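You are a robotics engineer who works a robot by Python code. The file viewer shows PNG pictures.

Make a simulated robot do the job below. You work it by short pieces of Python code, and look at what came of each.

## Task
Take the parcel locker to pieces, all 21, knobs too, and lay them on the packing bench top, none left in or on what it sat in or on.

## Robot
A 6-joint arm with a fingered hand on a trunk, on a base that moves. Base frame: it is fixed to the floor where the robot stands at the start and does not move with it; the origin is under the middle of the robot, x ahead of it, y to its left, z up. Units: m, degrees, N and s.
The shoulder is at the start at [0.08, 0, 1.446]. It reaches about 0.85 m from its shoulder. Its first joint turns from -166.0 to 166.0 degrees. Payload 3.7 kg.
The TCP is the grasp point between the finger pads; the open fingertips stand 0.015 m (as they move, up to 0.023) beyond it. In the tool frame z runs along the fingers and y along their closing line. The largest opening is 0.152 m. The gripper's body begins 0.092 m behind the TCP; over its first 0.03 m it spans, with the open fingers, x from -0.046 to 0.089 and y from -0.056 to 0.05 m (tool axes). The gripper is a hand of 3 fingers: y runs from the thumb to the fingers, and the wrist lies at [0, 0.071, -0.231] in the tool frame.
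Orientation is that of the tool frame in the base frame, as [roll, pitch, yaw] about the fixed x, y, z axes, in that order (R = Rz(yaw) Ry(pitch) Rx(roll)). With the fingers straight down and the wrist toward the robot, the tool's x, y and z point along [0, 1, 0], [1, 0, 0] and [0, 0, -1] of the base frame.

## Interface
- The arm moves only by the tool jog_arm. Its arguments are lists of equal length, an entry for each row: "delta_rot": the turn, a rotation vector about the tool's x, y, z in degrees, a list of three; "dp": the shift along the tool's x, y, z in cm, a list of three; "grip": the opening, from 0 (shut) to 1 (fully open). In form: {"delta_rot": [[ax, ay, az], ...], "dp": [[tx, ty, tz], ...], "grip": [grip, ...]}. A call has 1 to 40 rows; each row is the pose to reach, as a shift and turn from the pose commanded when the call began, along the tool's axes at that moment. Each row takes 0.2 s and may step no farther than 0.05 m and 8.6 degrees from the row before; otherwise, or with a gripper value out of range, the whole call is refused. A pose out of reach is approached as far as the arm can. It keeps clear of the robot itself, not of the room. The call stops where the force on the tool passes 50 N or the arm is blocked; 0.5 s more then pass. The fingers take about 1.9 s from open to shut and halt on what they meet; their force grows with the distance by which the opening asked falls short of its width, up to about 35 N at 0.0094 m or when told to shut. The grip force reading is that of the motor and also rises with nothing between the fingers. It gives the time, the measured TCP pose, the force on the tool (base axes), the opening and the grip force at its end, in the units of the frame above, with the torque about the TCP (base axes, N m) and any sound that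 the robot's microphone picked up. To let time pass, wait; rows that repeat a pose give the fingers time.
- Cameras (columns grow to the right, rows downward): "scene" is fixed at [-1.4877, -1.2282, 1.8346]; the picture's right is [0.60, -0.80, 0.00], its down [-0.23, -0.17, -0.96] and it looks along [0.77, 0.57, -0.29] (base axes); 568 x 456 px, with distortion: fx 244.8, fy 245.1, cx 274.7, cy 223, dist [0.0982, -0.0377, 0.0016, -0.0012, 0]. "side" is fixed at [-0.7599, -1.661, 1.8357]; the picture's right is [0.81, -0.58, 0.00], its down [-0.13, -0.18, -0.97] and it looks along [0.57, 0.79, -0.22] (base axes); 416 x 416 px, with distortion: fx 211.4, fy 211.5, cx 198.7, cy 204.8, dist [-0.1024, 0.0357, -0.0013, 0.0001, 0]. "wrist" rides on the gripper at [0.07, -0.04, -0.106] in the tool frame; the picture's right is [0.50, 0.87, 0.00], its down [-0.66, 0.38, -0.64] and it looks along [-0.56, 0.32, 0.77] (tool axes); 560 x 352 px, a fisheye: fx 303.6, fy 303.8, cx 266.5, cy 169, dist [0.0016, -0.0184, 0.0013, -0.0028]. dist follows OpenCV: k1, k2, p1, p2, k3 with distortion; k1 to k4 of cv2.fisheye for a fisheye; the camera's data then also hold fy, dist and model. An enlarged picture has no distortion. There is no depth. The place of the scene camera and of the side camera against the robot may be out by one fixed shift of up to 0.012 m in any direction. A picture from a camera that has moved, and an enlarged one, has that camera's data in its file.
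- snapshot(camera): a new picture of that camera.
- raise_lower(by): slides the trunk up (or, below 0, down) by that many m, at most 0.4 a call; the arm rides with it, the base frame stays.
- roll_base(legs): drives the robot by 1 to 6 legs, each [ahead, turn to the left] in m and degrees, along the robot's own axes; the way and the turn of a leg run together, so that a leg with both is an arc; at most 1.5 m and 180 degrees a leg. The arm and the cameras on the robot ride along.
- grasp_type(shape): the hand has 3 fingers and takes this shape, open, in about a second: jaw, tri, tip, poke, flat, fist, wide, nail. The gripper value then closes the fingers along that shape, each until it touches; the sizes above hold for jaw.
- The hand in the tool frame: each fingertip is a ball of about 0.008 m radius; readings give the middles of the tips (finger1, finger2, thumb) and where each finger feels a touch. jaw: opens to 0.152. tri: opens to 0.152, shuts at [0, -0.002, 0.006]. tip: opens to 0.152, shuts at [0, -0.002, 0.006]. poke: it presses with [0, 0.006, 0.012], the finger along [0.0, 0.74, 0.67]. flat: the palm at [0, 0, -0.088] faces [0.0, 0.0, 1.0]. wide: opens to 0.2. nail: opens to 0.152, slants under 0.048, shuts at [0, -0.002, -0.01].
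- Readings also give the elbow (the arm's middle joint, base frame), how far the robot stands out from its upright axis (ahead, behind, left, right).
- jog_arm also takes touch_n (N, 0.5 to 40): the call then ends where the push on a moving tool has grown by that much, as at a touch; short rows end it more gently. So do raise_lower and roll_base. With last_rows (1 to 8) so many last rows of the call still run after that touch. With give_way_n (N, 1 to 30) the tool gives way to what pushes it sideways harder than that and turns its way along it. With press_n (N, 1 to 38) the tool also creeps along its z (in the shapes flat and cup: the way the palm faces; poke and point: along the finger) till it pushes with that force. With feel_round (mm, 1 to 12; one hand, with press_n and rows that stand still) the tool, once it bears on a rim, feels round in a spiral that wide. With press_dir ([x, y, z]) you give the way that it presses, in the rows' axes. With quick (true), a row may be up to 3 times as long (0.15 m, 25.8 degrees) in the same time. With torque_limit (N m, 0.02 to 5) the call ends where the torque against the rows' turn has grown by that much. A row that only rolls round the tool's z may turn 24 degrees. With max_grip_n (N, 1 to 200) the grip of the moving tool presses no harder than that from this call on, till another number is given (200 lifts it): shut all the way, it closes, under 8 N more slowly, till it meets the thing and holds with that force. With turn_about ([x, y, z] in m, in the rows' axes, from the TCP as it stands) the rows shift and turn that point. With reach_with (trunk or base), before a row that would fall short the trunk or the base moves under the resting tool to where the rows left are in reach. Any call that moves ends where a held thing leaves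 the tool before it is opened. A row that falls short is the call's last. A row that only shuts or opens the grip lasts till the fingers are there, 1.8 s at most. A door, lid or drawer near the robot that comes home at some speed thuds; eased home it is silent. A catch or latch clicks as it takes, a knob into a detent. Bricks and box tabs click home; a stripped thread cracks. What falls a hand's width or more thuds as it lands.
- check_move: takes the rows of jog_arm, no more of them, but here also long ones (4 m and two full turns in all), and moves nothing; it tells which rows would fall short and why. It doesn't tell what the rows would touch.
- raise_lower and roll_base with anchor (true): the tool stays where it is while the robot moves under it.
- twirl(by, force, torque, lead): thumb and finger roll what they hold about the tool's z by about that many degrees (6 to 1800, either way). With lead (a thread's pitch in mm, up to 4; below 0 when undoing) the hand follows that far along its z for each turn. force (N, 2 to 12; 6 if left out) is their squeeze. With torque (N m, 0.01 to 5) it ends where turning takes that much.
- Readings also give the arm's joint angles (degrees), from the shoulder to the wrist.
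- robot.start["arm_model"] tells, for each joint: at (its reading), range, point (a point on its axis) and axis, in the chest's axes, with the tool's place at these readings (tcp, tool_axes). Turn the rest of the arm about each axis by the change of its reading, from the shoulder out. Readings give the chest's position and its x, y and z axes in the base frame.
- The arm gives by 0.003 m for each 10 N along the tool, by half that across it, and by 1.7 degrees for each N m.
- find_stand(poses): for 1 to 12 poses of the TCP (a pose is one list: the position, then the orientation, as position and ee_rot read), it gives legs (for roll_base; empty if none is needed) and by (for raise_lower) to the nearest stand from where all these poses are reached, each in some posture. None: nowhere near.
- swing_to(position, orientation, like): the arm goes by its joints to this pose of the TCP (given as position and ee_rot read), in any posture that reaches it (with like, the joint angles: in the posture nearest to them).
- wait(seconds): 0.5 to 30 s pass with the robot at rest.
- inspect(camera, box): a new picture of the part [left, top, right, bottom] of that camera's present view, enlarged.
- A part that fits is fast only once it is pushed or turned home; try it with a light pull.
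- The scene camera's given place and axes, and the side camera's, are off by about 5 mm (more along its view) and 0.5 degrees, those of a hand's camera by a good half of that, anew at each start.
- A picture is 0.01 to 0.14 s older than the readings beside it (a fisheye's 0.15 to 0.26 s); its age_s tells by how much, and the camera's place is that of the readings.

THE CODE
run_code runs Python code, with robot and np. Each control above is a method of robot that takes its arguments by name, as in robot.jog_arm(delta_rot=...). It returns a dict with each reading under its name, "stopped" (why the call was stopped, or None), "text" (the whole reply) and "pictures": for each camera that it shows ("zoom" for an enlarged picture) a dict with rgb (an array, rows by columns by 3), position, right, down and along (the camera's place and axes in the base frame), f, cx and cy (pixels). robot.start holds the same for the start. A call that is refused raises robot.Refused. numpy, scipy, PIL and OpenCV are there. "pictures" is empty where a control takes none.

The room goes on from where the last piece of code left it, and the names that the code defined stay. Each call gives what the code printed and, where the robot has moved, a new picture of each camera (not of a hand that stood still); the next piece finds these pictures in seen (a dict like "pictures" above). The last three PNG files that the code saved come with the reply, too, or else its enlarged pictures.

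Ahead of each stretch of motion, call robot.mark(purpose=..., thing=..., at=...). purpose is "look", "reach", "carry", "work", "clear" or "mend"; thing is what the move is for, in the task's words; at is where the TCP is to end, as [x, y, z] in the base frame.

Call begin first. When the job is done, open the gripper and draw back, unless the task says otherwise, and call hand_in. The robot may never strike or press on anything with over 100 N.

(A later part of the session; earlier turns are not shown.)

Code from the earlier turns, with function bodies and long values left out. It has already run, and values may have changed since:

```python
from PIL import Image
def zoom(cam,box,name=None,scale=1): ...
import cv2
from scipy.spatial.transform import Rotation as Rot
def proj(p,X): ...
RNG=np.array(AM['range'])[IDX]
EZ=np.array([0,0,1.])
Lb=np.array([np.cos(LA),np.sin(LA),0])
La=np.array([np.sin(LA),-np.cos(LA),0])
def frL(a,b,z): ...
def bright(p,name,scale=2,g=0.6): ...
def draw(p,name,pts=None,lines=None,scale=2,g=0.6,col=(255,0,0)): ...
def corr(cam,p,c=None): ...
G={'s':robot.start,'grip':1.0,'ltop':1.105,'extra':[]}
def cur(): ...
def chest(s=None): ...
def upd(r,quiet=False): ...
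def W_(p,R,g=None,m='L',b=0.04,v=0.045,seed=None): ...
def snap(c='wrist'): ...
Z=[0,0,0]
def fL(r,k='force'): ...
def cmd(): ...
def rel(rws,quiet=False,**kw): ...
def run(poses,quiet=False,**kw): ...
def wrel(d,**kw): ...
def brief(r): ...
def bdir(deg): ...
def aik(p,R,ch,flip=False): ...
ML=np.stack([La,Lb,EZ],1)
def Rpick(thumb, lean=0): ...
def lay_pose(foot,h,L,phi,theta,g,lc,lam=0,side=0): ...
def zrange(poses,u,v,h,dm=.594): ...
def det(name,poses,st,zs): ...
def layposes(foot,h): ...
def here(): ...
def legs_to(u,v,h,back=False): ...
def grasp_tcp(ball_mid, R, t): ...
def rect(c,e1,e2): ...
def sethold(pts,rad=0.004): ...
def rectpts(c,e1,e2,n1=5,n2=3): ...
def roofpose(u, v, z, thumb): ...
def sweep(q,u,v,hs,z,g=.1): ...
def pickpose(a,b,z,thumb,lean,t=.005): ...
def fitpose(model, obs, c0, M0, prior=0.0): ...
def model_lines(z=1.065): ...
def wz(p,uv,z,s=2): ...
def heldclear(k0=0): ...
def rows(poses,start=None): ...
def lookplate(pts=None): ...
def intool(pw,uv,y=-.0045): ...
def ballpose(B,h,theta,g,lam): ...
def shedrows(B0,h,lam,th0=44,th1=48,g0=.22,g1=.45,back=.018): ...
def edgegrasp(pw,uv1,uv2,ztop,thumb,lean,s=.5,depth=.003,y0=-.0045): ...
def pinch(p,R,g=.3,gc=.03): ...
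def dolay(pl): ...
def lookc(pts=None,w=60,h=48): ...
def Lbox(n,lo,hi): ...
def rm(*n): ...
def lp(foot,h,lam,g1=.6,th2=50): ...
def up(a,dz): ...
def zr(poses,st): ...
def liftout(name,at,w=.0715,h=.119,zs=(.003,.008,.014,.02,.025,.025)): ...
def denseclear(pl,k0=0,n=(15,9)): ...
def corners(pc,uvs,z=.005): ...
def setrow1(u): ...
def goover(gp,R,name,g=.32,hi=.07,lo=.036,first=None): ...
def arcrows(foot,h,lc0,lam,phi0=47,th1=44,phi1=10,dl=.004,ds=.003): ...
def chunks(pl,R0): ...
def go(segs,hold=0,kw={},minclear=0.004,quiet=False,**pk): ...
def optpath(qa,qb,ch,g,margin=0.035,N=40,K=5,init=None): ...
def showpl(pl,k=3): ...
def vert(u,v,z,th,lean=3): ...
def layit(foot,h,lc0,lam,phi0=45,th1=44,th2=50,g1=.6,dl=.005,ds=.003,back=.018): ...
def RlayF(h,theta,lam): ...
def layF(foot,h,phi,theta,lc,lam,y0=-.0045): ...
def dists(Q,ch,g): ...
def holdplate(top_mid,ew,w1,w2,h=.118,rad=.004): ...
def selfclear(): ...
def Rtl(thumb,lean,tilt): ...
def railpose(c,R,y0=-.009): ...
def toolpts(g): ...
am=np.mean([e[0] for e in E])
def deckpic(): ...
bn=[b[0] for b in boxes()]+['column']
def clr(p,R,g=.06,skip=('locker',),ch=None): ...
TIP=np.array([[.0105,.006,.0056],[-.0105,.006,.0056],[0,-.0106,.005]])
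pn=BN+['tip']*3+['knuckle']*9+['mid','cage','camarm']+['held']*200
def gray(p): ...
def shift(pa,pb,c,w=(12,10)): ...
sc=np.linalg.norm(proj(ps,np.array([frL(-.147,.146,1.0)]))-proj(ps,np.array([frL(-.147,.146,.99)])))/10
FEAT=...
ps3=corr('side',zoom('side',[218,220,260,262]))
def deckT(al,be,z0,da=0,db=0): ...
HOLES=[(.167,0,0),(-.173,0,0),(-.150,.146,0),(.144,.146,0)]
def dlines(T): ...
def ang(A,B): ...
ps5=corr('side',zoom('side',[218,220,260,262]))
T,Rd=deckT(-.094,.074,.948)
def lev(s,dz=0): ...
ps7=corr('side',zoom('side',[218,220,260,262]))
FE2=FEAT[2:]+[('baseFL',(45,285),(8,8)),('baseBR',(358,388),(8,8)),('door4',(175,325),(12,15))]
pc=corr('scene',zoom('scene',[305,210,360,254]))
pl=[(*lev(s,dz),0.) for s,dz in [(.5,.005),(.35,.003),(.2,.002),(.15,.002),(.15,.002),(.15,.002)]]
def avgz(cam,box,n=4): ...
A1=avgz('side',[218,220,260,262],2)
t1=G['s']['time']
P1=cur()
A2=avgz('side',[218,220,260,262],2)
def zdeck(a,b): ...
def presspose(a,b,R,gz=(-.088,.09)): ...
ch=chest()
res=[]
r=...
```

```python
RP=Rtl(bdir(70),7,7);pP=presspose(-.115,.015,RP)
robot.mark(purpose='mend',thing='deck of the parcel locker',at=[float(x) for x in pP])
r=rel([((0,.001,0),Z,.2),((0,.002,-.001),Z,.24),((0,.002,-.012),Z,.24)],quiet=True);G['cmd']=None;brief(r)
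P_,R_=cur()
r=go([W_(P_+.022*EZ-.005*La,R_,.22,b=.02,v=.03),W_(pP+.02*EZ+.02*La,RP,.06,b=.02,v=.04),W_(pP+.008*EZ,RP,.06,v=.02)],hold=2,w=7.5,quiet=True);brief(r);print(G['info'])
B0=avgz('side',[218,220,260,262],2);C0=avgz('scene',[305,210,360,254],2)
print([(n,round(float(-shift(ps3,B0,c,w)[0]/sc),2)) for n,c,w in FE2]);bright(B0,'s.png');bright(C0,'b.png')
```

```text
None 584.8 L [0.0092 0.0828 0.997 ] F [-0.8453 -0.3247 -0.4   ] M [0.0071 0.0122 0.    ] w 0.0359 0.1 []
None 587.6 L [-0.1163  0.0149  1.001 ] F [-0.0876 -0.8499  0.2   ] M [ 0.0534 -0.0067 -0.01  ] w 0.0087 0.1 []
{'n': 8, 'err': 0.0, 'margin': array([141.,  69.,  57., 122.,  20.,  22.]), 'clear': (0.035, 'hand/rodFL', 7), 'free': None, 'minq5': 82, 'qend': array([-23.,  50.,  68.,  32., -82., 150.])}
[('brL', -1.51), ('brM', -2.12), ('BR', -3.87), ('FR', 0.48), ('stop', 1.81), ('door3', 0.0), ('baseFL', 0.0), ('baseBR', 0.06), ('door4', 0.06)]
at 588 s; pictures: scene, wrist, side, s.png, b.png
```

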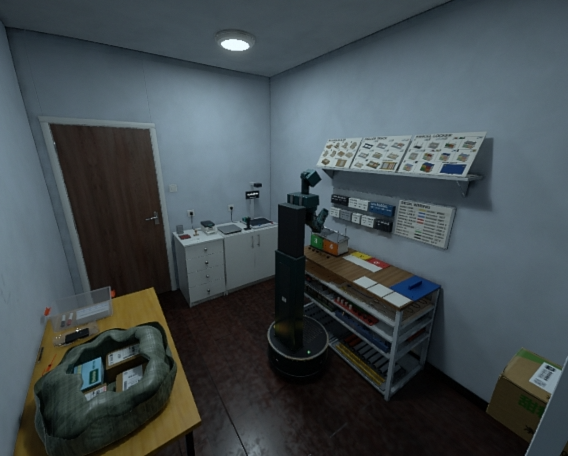

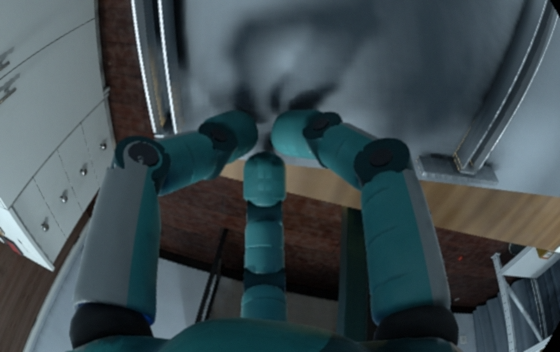

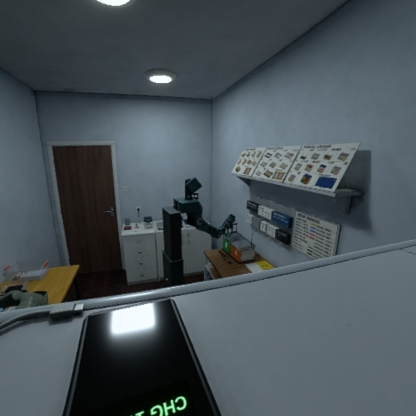

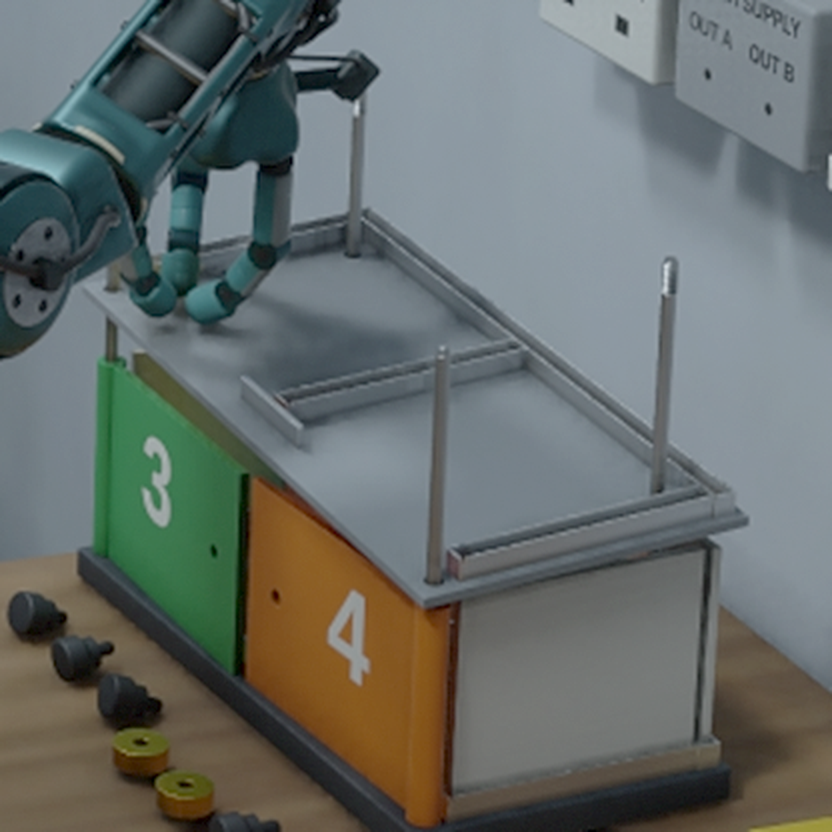

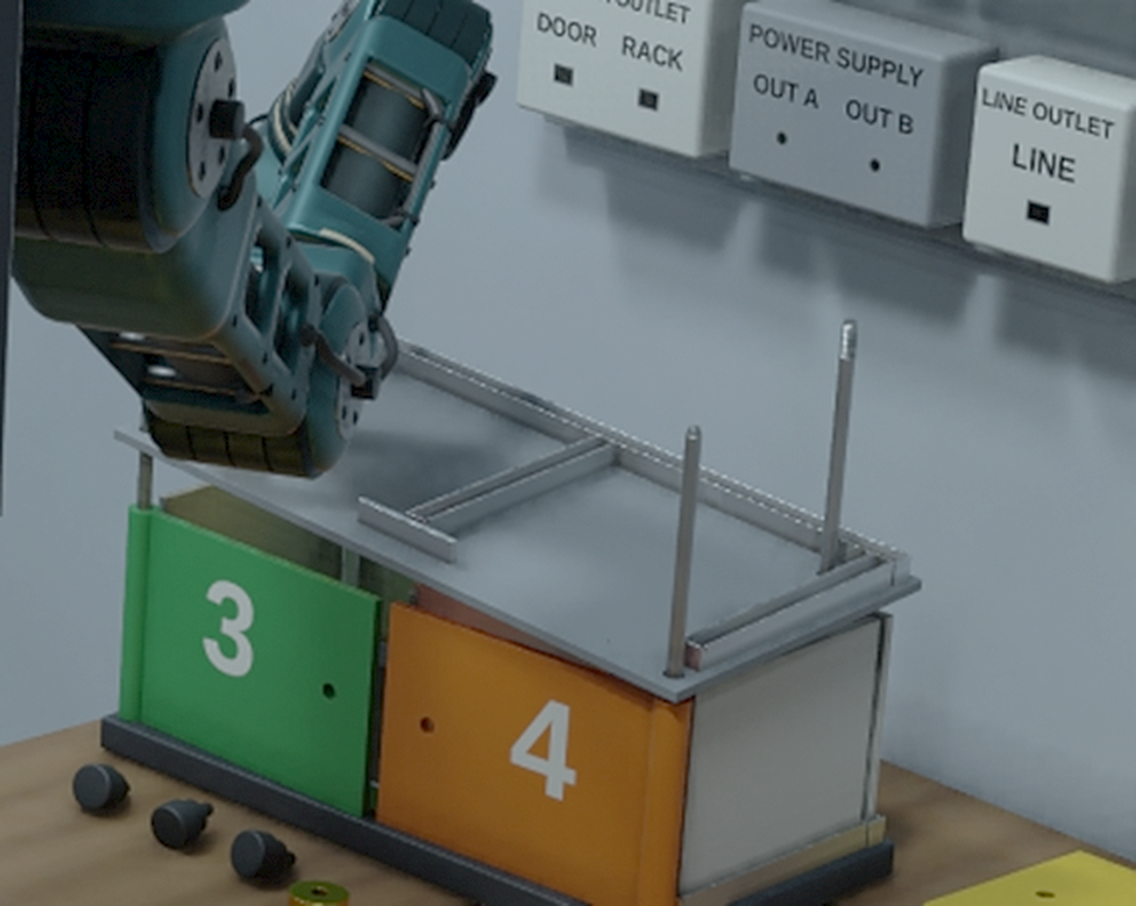

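```python
FE3=[('BLhole',(176,126),(7,5)),('BLcorner',(184,111),(7,6)),('brM',(270,174),(10,8)),('BR',(362,256),(8,6)),('FR',(222,296),(10,5)),('FRrail',(229,281),(5,6)),('stop',(138,207),(10,8)),('door4',(175,325),(12,15))]
def shift2(pa,pb,c,w):
    A=cv2.GaussianBlur(gray(pa),(0,0),.8);B=cv2.GaussianBlur(gray(pb),(0,0),.8)
    x,y=c;T_=A[y-w[1]:y+w[1]+1,x-w[0]:x+w[0]+1];T_=(T_-T_.mean())/T_.std();best=[]
    for dy in np.arange(-16,16.01,.05):
        Pq=cv2.getRectSubPix(B,(2*w[0]+1,2*w[1]+1),(x,y+dy));best.append((float((((Pq-Pq.mean())/Pq.std()-T_)**2).mean()),dy))
    return round(float(-min(best)[1]/sc),2)
def meas(ref):
    B_=avgz('side',[218,220,260,262],2);print([(n,shift2(ref,B_,c,w)) for n,c,w in FE3]);return B_
def down(dz,n,hold=3):
    r=wrel([-dz*EZ*k/n for k in range(1,n+1)]+[-dz*EZ]*hold,quiet=True);brief(r);print('   mean',fL(r,'mean force'));return r
r=down(.02,7);B1=meas(B0)
if r['position'][2]>.98:
    r=down(.012,5);B2=meas(B0);bright(B2,'s.png')
```

```text
None 589.9 L [-0.1156  0.0152  0.9841] F [1.2369 0.0137 6.3   ] M [ 0.0854 -0.05   -0.02  ] w 0.0087 0.0 []
   mean [1.2224 0.227  6.83  ]
[('BLhole', -0.36), ('BLcorner', -0.3), ('brM', 5.44), ('BR', 12.46), ('FR', 0.12), ('FRrail', 0.85), ('stop', -5.81), ('door4', -0.0)]
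None 591.6 L [-0.1173  0.0142  0.9681] F [0.6726 0.5896 0.5   ] M [-0.0193 -0.0051 -0.04  ] w 0.0089 0.1 []
   mean [ 0.1794  0.2227 -0.2   ]
[('BLhole', 18.14), ('BLcorner', 19.35), ('brM', 18.87), ('BR', -14.39), ('FR', -2.54), ('FRrail', -3.39), ('stop', -18.81), ('door4', -0.06)]
at 592 s; pictures: scene, wrist, side, s.png
```

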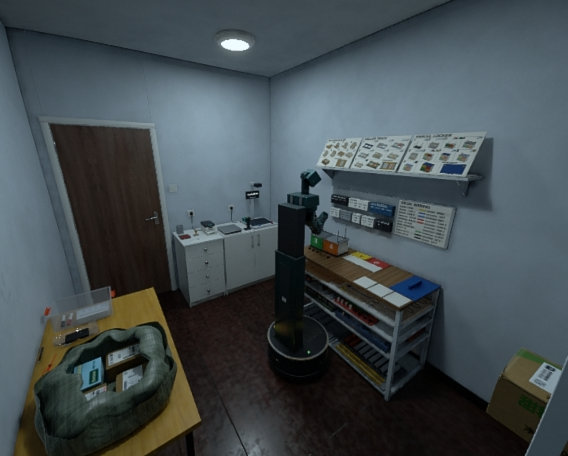

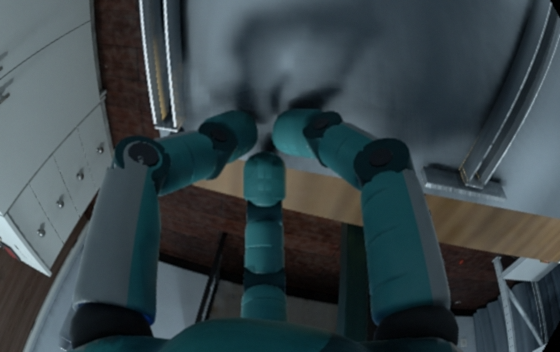

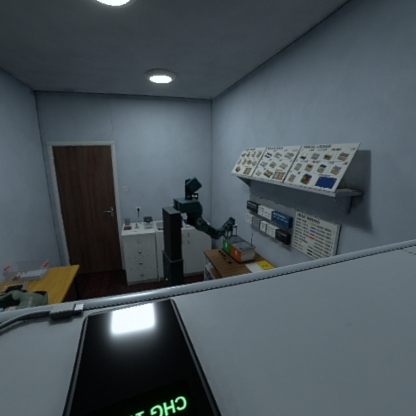

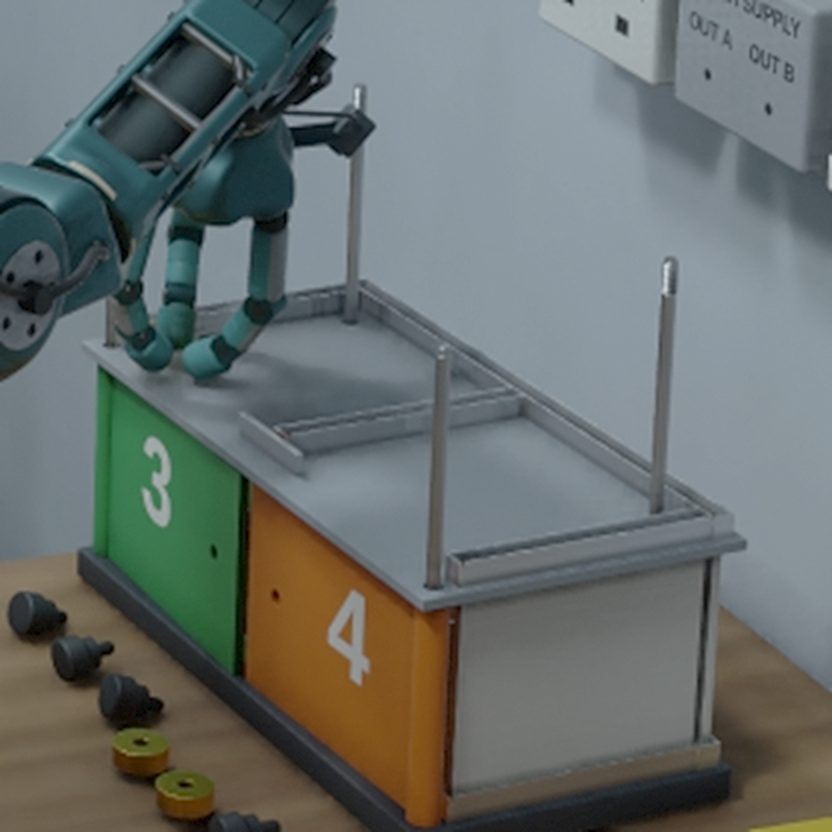

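```python
T,Rd=deckT(1e-6,0,.9468)
RG=Rtl(-La,0,0)
pG=frL(am+.009,.086,.9628);pO=pG+.022*EZ
robot.mark(purpose='reach',thing='deck of the parcel locker',at=[float(x) for x in pG])
G['cmd']=None;P_,R_=cur()
r=go([W_(P_+.022*EZ+.03*La+.01*Lb,Rot.from_matrix([R_,R_,R_,RG]).mean().as_matrix(),.1,b=.03,v=.04),W_(pO+.004*EZ-.02*La,RG,.25,b=.015,v=.04),W_(pO,RG,.25,v=.02)],hold=2,w=7.5,quiet=True);brief(r);print(G['info'])
pw=corr('wrist',snap('wrist'));draw(pw,'w.png',pts=T(HOLES),lines=dlines(T))
D0=avgz('side',[218,220,260,262],2);bright(D0,'s.png')
pc=corr('scene',zoom('scene',[305,210,360,254]));draw(pc,'b.png',pts=T(HOLES),lines=dlines(T))
```

```text
None 593.7 L [0.0048 0.0881 0.9846] F [-0.3662  0.2142 -0.7   ] M [-0.0097 -0.0025 -0.05  ] w 0.0372 0.0 []
{'n': 8, 'err': 0.0, 'margin': array([142.,  60.,  35., 125.,  25.,  27.]), 'clear': (0.034, 'hand/rodFL', 0), 'free': None, 'minq5': 80, 'qend': array([-11.,  63.,  39.,  39., -90., 109.])}
at 594 s; pictures: scene, wrist, side, w.png, s.png, b.png
```

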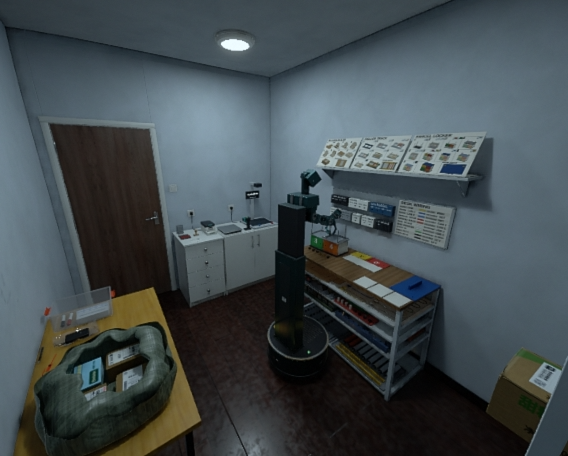

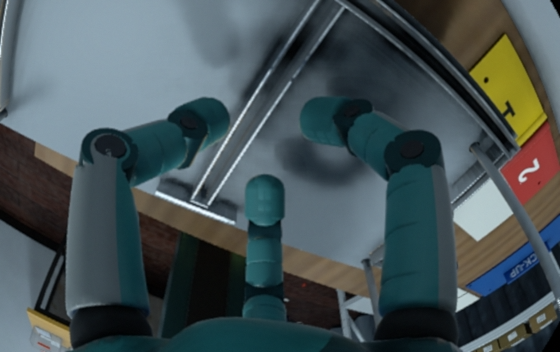

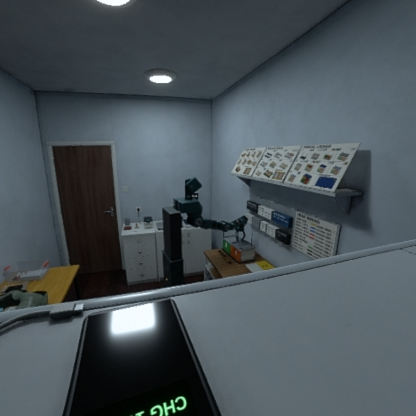

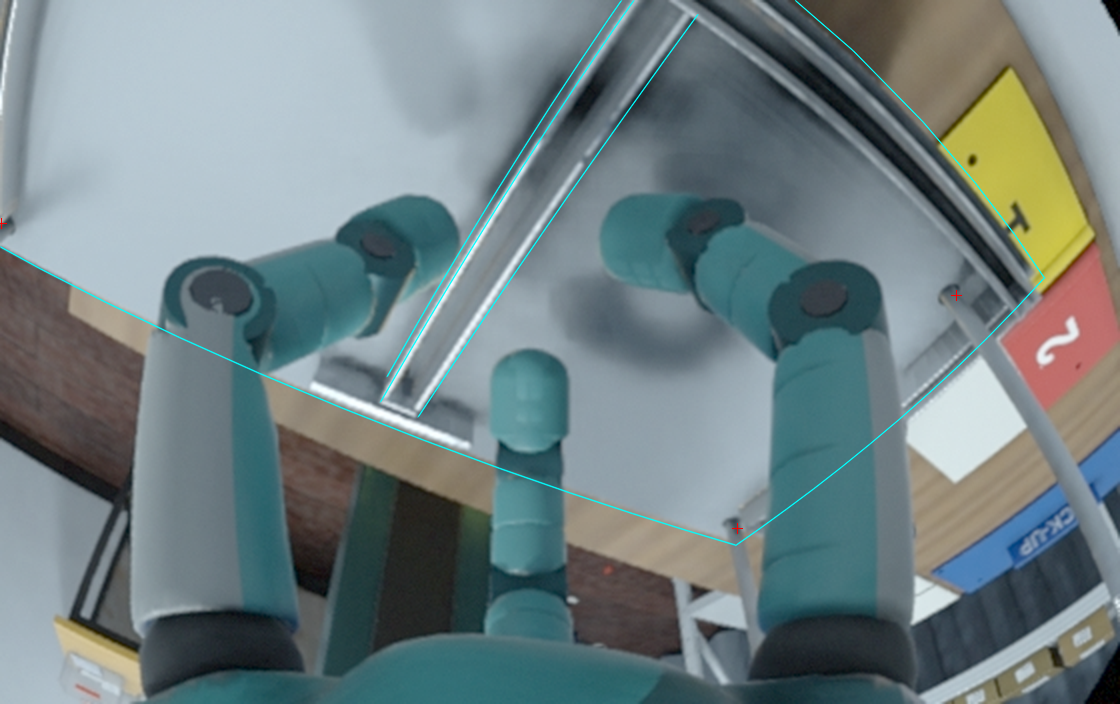

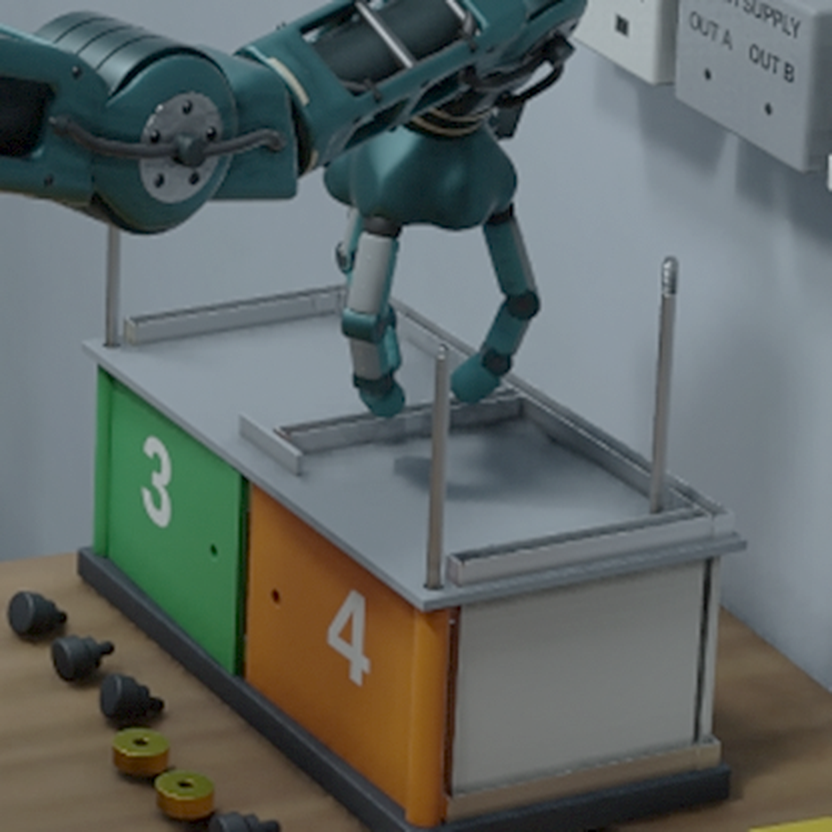

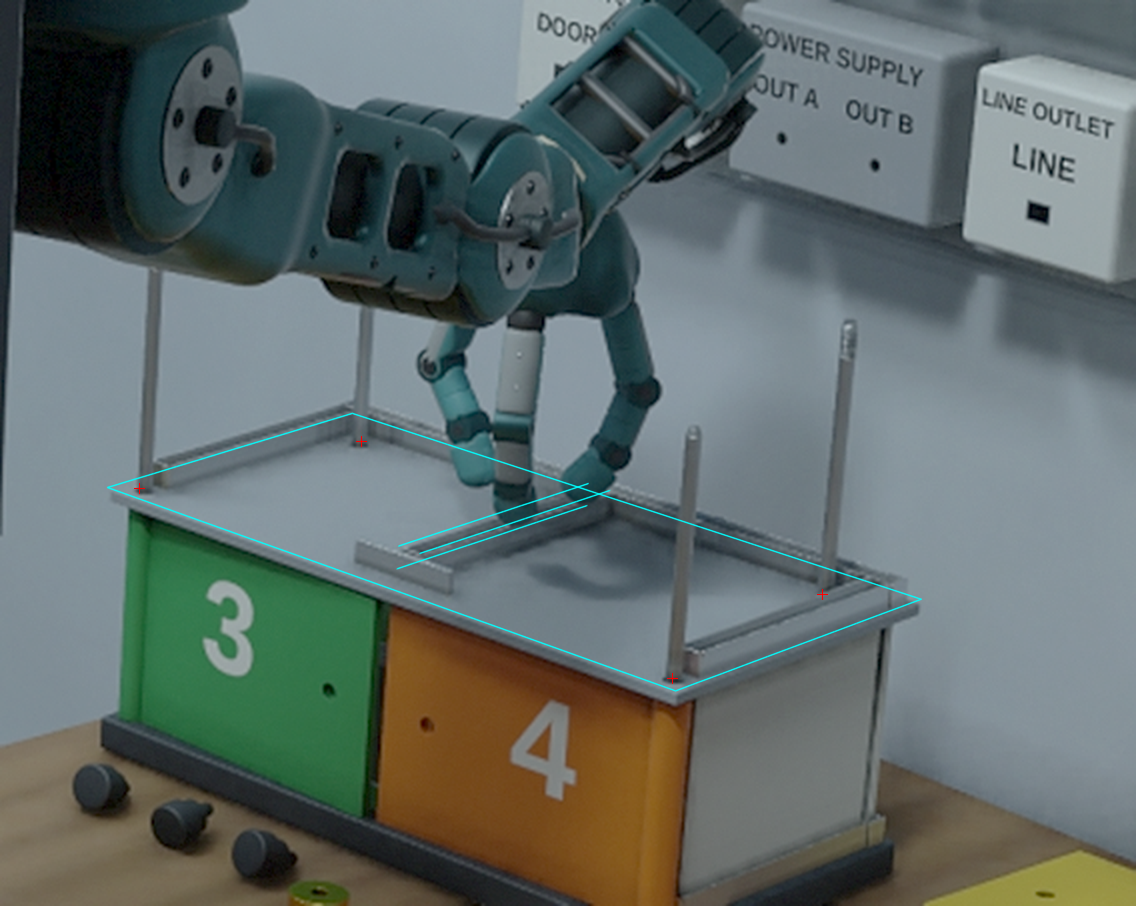

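```python
P_,R_=cmd();d=frL(.0048,.086,.9612)-P_
r=wrel([d*k for k in (.3,.6,.82,.94,1.)]+[d]*3,quiet=True);brief(r);print(fL(r,'mean force'),'touch',r.get('touch'))
if r['force'][2]<9:
    r=rel([((0,0,0),Z,.2)]+[((0,0,0),Z,0.)]*2,max_grip_n=7,quiet=True)
    r=rel([((0,0,0),Z,0.)]*4,max_grip_n=14,quiet=True);brief(r);print(fL(r,'mean force'),'touch',r.get('touch'),'tips',r['fingertips'],r['ee_rot'])
    q1=zoom('wrist',[200,90,340,220]);bright(q1,'a.png',scale=1.5)
print(ML.T@cur()[1])
```

```text
None 595.4 L [0.0042 0.0852 0.9617] F [-0.972  0.159 -0.7  ] M [-0.0168 -0.0147  0.01  ] w 0.0372 0.1 []
[-0.0744 -0.0712 -0.07  ] touch None
None 598.9 L [0.0052 0.0873 0.9611] F [1.564  1.1331 0.1   ] M [-0.0189 -0.0463  0.02  ] w 0.0143 14.0 []
[ 2.6345 -0.0338  0.14  ] touch [[0.0033, -0.0004, 0.0048], [-0.0027, -0.0003, 0.0048], [-0.0001, -0.0148, 0.005]] tips [[0.006, 0.0043, 0.0048], [-0.0065, 0.0031, 0.0051], [0.0002, -0.0207, 0.0048]] [179.9, -0.1, -14.3]
[[-0.0065  1.      0.0017]
 [ 1.      0.0065  0.0018]
 [ 0.0017  0.0017 -1.    ]]
at 599 s; pictures: scene, wrist, side, a.png
```

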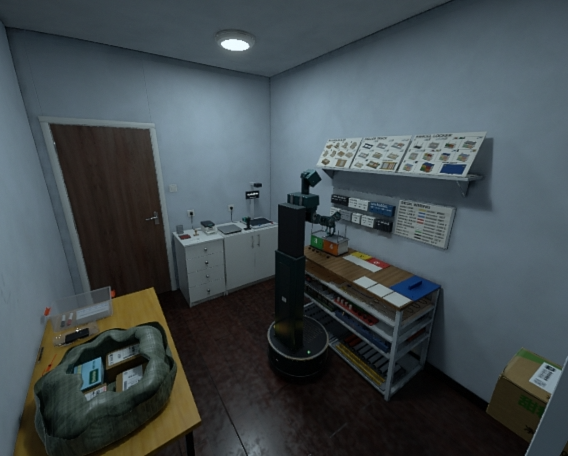

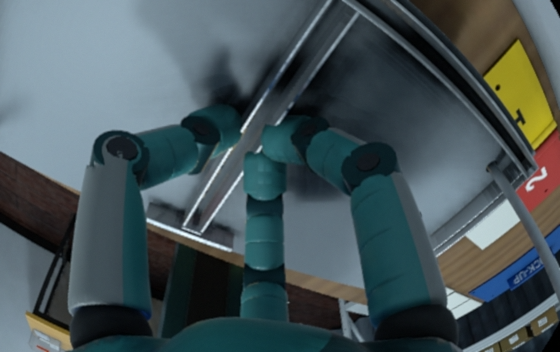

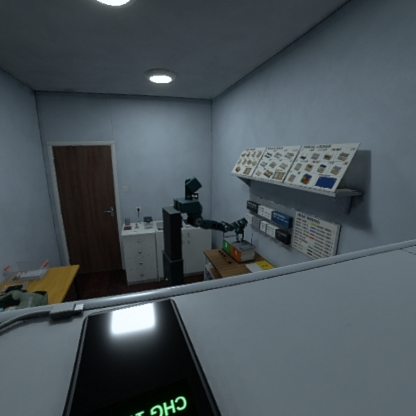

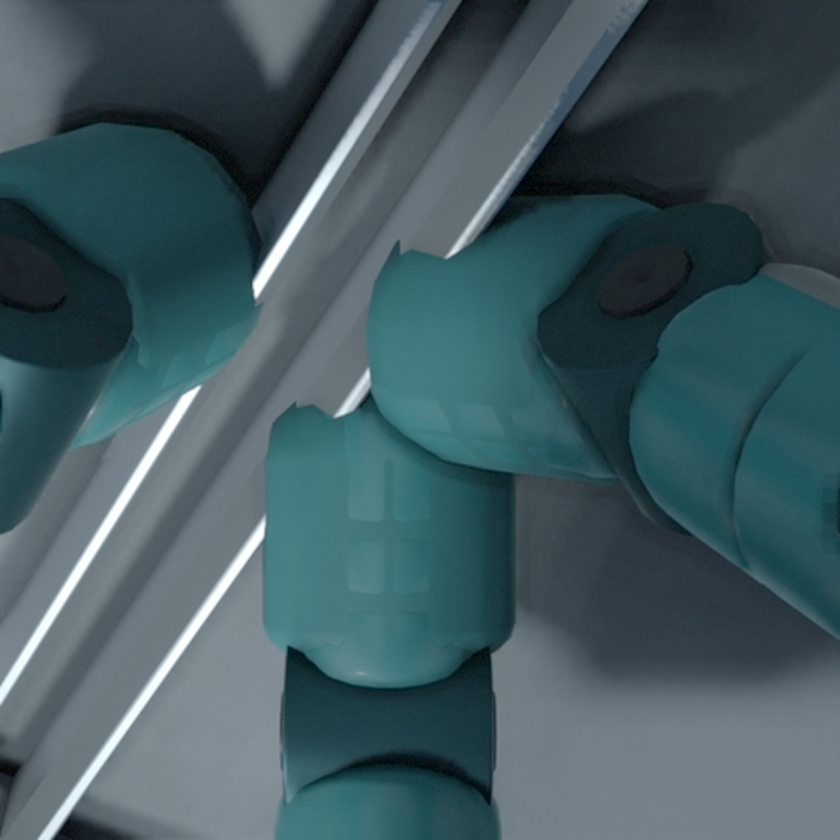

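```python
r=rel([((0,.001,0),Z,0.),((0,.001,.0015),Z,0.),((0,.001,.003),Z,0.),((0,.001,.004),Z,0.)]+[((0,.001,.004),Z,0.)]*3,max_grip_n=1.5,quiet=True);brief(r);print(fL(r,'mean force'),'touch',r.get('touch'),'tips',r['fingertips'])
r=rel([((0,0,0),Z,0.)]*5,max_grip_n=15,quiet=True);brief(r);print(fL(r,'mean force'),'touch',r.get('touch'),'tips',r['fingertips'],r['ee_rot'])
q1=zoom('wrist',[200,90,340,220]);bright(q1,'a.png',scale=1.5)
```

```text
None 600.8 L [0.0055 0.088  0.9611] F [ 1.633  -0.7095  4.7   ] M [-0.0034  0.0921  0.    ] w 0.0144 1.4 []
[ 1.459  -0.9928  4.26  ] touch [[0.004, -0.0007, 0.0052], [-0.0055, 0.0, 0.0073], [-0.0002, -0.019, 0.0099]] tips [[0.0076, 0.0036, 0.0058], [-0.0066, 0.0042, 0.0063], [-0.0003, -0.0218, 0.0056]]
None 602.1 L [0.0043 0.0847 0.9607] F [-0.2396 -0.2695  4.3   ] M [0.0214 0.0366 0.    ] w 0.014 15.0 []
[ 0.8165 -0.3548  3.43  ] touch [None, None, [0.0001, -0.016, 0.0055]] tips [[0.0062, 0.0039, 0.0046], [-0.006, 0.0026, 0.0046], [-0.0001, -0.0211, 0.0046]] [-179.9, -0.1, -14.4]
at 602 s; pictures: scene, wrist, side, a.png
```

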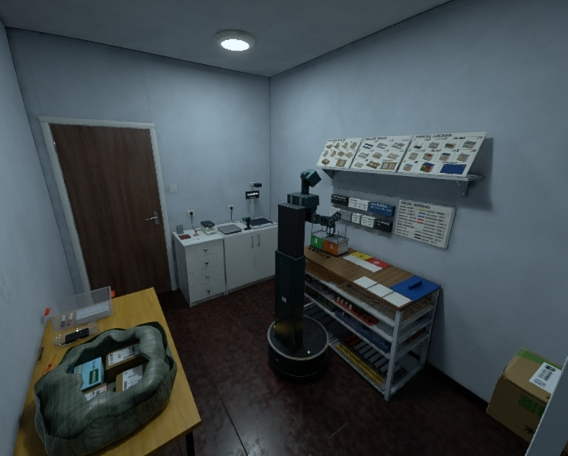

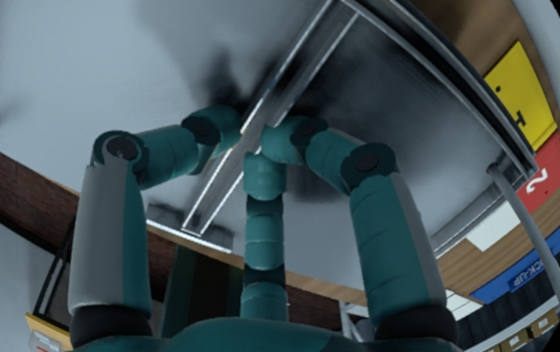

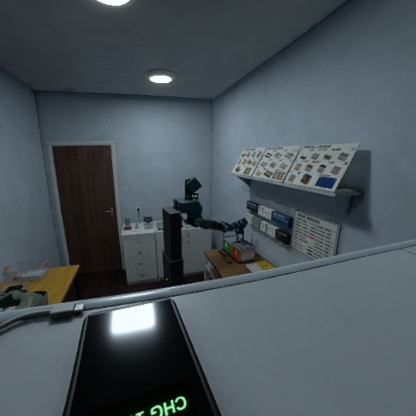

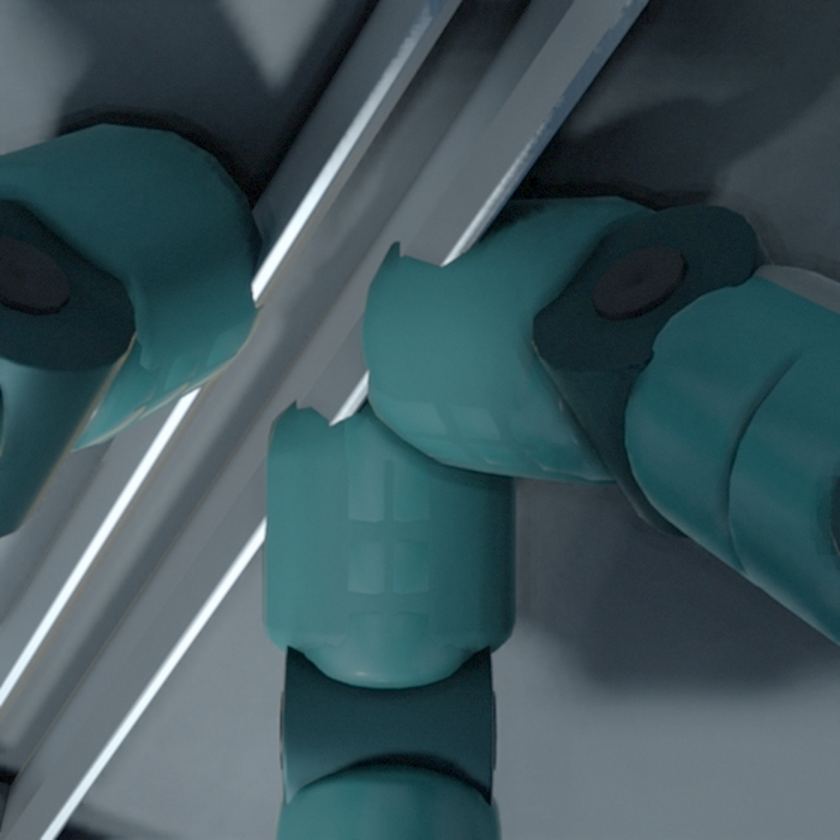

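```python
FE4=[('FLc',(50,176),(8,6)),('lrF',(68,164),(6,7)),('lrR',(160,150),(8,7)),('BR',(362,268),(8,7)),('FR',(222,297),(10,5)),('FRrail',(229,284),(5,6)),('stop',(136,222),(10,8)),('door4',(175,335),(12,12))]
D0=avgz('side',[218,220,260,262],2);P0=cur()[0]
robot.mark(purpose='carry',thing='deck of the parcel locker',at=[float(x) for x in P0+.16*EZ])
d=.010*EZ+.0003*La
r=wrel([d*k for k in (.25,.5,.75,1.)]+[d]*4,quiet=True);brief(r);print(fL(r,'mean force'),'touch',r.get('touch'),'tips',r['fingertips'],r['ee_rot'])
D1=avgz('side',[218,220,260,262],2);print((cur()[0]-P0)*1000,[(n,shift2(D0,D1,c,w)) for n,c,w in FE4]);bright(D1,'s.png')
def holes():
    pw=corr('wrist',snap('wrist'));ims=[]
    for u,v in HUV:
        ims.append(zoom('wrist',[int(u-22),int(v-22),int(u+22),int(v+22)])['rgb'])
    im=np.hstack(ims);Image.fromarray((255*(im/255.)**.6).astype(np.uint8)).save('h.png')
HUV=[(496,168),(372,283)];holes()
```

```text
None 603.8 L [0.0053 0.0864 0.9655] F [ 0.585  -0.2603 -4.1   ] M [-0.0092 -0.0438  0.05  ] w 0.0131 15.2 []
[ 0.4155 -0.284  -4.15  ] touch [None, None, [-0.0001, -0.0159, 0.0057]] tips [[0.0062, 0.0039, 0.0046], [-0.006, 0.0026, 0.0046], [0.0005, -0.0208, 0.006]] [180.0, -0.1, -14.4]
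[ 1.4 -1.4  4.8] [('FLc', 2.06), ('lrF', 1.87), ('lrR', 0.73), ('BR', 7.26), ('FR', 9.31), ('FRrail', 9.43), ('stop', 5.56), ('door4', -0.0)]
at 604 s; pictures: scene, wrist, side, s.png, h.png
```

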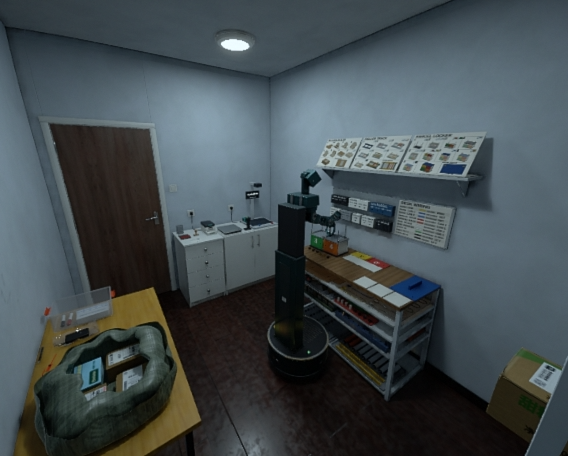

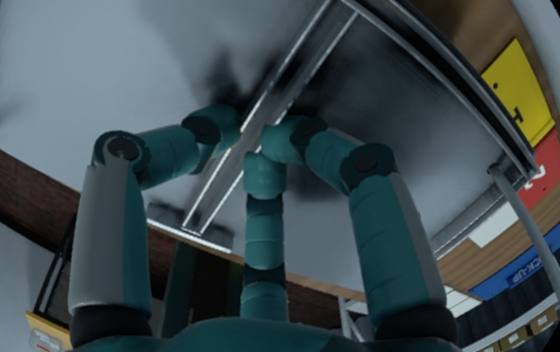

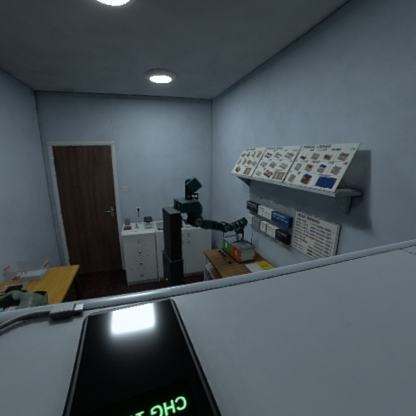

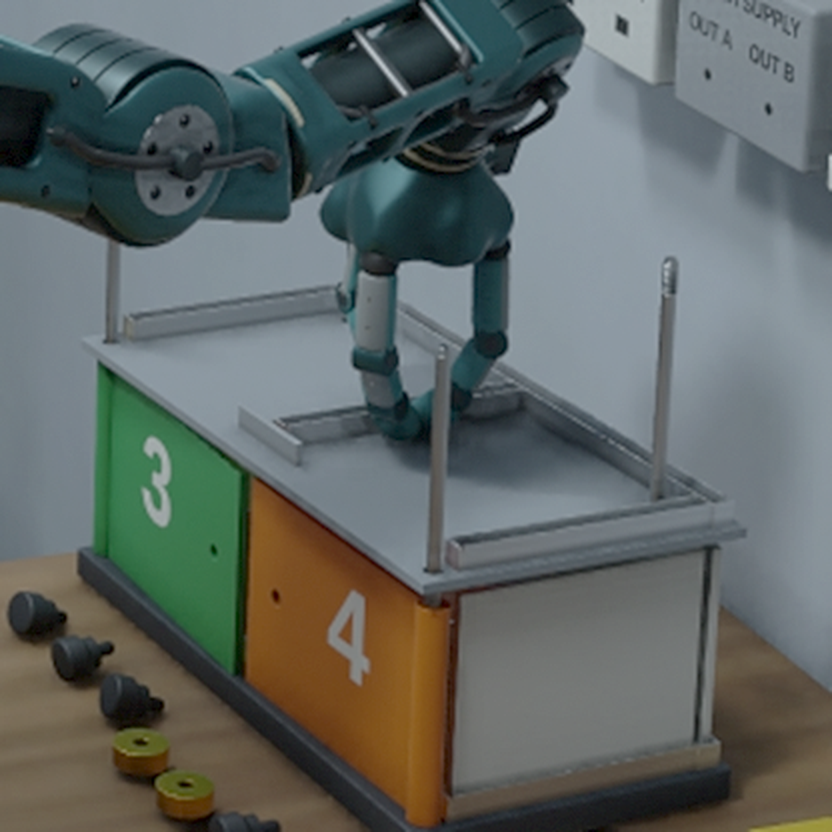

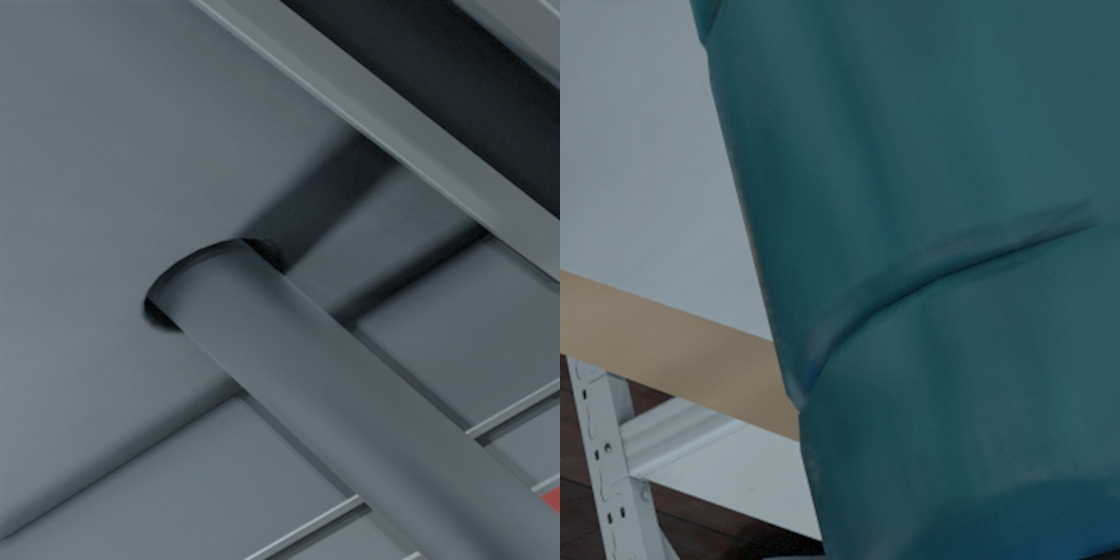

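```python
FEPOS={'FLc':(-.18,-.005),'lrF':(-.171,.02),'lrR':(-.171,.14),'BR':(.175,.165),'FR':(.172,-.008),'FRrail':(.167,.016),'stop':(-.003,.004)}
DC={n:c for n,c,w in FE4};DW={n:w for n,c,w in FE4}
def match(pa,pb,c,w,g,rng=9):
    A=cv2.GaussianBlur(gray(pa),(0,0),.8);B=cv2.GaussianBlur(gray(pb),(0,0),.8)
    x,y=c;T_=A[y-w[1]:y+w[1]+1,x-w[0]:x+w[0]+1];T_=(T_-T_.mean())/T_.std();best=[]
    for dy in np.arange(-rng,rng+.01,.1):
        Pq=cv2.getRectSubPix(B,(2*w[0]+1,2*w[1]+1),(float(g[0]),float(g[1]+dy)));best.append((float((((Pq-Pq.mean())/(Pq.std()+1e-6)-T_)**2).mean()),dy))
    return min(best)
def decktilt(save=True,rng=7):
    Dn=avgz('side',[218,220,260,262],2);h=cur()[0][2]-P0[2];o=[];ref=corr('side',dict(D0));A=[];y=[]
    for n,(a,b) in FEPOS.items():
        u0,u1,u2=proj(ref,np.array([frL(a,b,.948),frL(a,b,.948+h),frL(a,b,.949+h)]))
        e,dy=match(D0,Dn,DC[n],DW[n],np.array(DC[n])+u1-u0,rng);z=dy/(u2-u1)[1]
        o.append((n,round(float(z),1),round(e,2)))
        if e<.6: A.append([1,a,b-.085]);y.append(z)
    print('h %.1f'%(h*1000),o)
    if save: bright(Dn,'s.png')
    if len(A)>=3 and np.linalg.matrix_rank(np.array(A),tol=.02)==3:
        s_=np.linalg.lstsq(np.array(A),np.array(y),rcond=None)[0];print(' off %.1f  right-up %.2f deg, rear-up %.2f deg'%(s_[0],np.degrees(s_[1]/1000),np.degrees(s_[2]/1000)));return np.degrees(s_[1:]/1000)
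def adj(dz,rb=0,ra=0,da=0,db=0,n=4,hold=3,**kw):
    P_,R_=cmd();c_=P_+R_@np.array([0,-.008,.018]);pl=[]
    for k in range(1,n+1):
        f=k/n;Rs=Rot.from_rotvec(np.radians(rb*Lb+ra*La)*f).as_matrix()
        pl.append((c_+Rs@(P_-c_)+f*(dz*EZ+da*La+db*Lb),Rs@R_,0.))
    r=run(pl+[pl[-1]]*hold,quiet=True,**kw);brief(r)
    if r.get('mean force'): print('  mean',fL(r,'mean force'),r['touch'])
    return r
decktilt()
r=adj(.012,rb=1.3,ra=.7,da=.0001);decktilt();holes()
```

```text
h 4.8 [('FLc', -2.8, 0.02), ('lrF', -2.9, 0.05), ('lrR', -4.1, 0.17), ('BR', 1.7, 0.01), ('FR', 3.4, 0.02), ('FRrail', 3.4, 0.06), ('stop', 0.3, 0.03)]
 off -0.5  right-up 1.02 deg, rear-up -0.60 deg
stopped in row 5: the held thing left the tool; the commanded pose is now the measured one 605.2 L [0.0067 0.0873 0.98  ] F [ 0.3662 -0.2142 -1.    ] M [ 0.0025 -0.0097 -0.04  ] w 0.0011 0.0 []
h 19.3 [('FLc', 7.2, 1.49), ('lrF', -5.2, 1.1), ('lrR', -5.9, 0.92), ('BR', 1.0, 1.24), ('FR', 4.0, 1.4), ('FRrail', -1.8, 1.39), ('stop', -1.1, 1.88)]
at 605 s; pictures: scene, wrist, side, s.png, h.png
```

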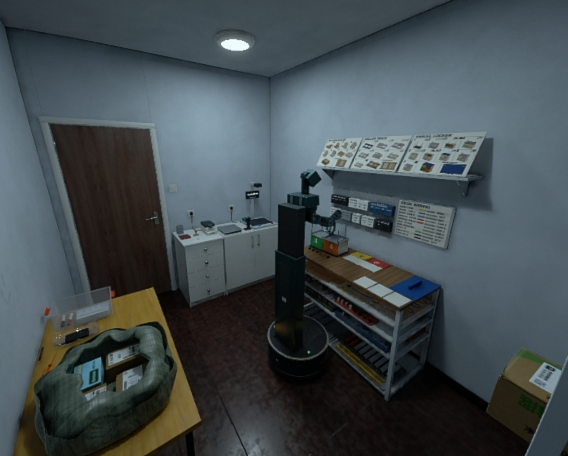

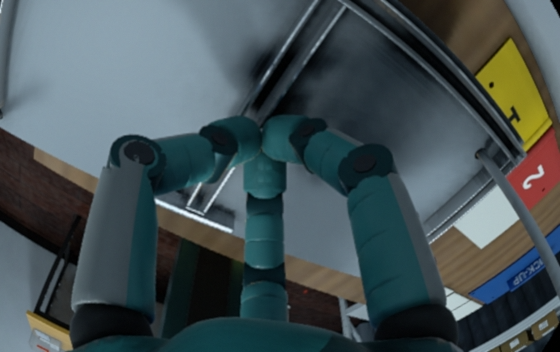

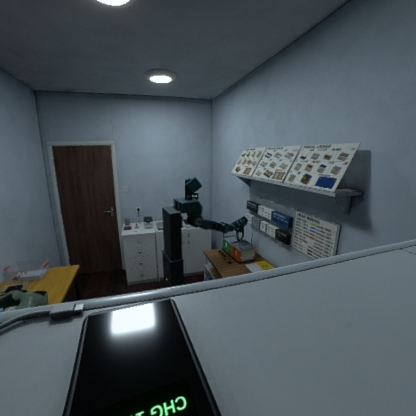

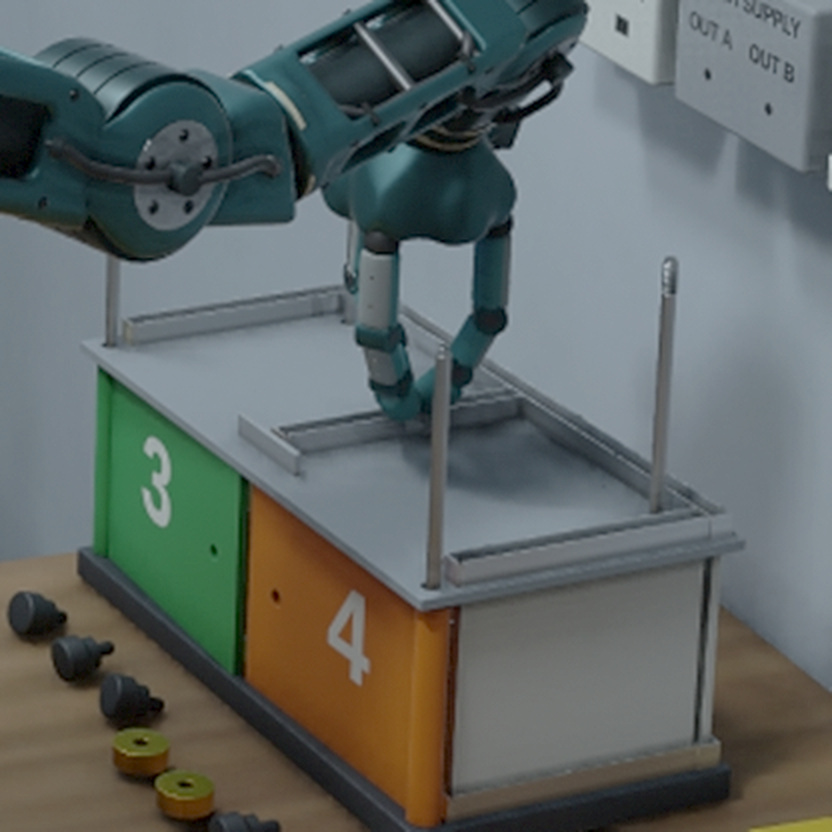

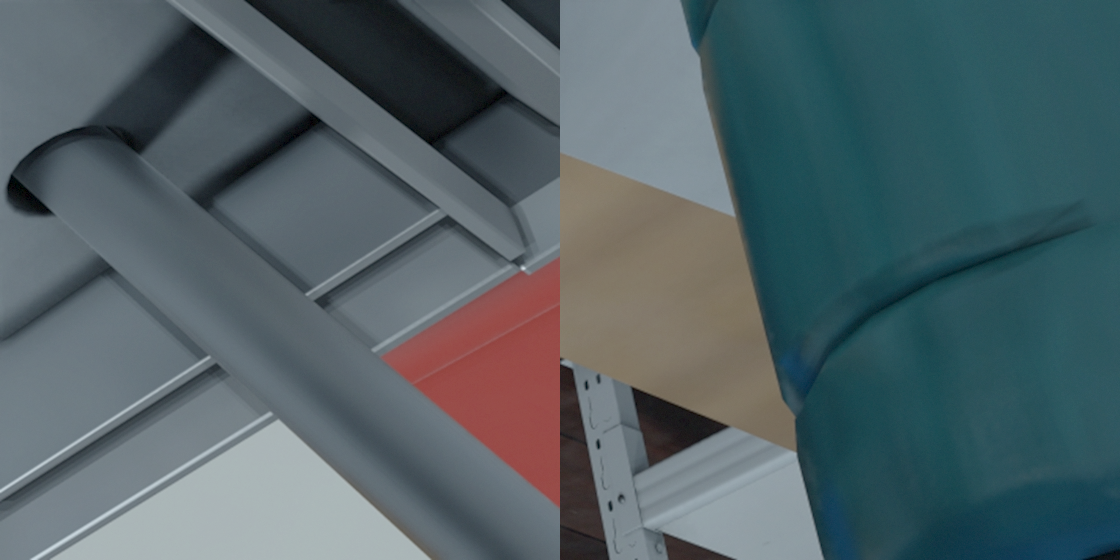

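```python
G['cmd']=None;P_,R_=cur();pG=frL(.0035,.0865,.9565)
robot.mark(purpose='mend',thing='deck of the parcel locker',at=[float(x) for x in pG+.004*EZ])
pl=[(P_,R_,.12),(P_+.15*(pG-P_),RG,.25),(P_+.15*(pG-P_),RG,.25)]+[(P_+k*(pG-P_),RG,.25) for k in (.4,.65,.82,.93,1,1,1,1)]
r=run(pl,quiet=True,max_grip_n=8);brief(r);print(fL(r,'mean force'),'touch',r.get('touch'),'tips',r['fingertips'])
pw=corr('wrist',snap('wrist'));draw(pw,'w.png',pts=T(HOLES),lines=dlines(T))
```

```text
None 608.1 L [0.0026 0.0867 0.9606] F [ 1.6076 -0.6128  9.    ] M [-0.0138 -0.0656  0.03  ] w 0.0382 0.0 []
[ 1.6102 -0.1883  8.5   ] touch [[0.0218, 0.0139, 0.0162], [-0.0231, 0.012, 0.015], [-0.0021, -0.0284, 0.0159]] tips [[0.0231, 0.0141, 0.0061], [-0.0227, 0.0136, 0.006], [0.0002, -0.0269, 0.0065]]
at 608 s; pictures: scene, wrist, side, w.png
```

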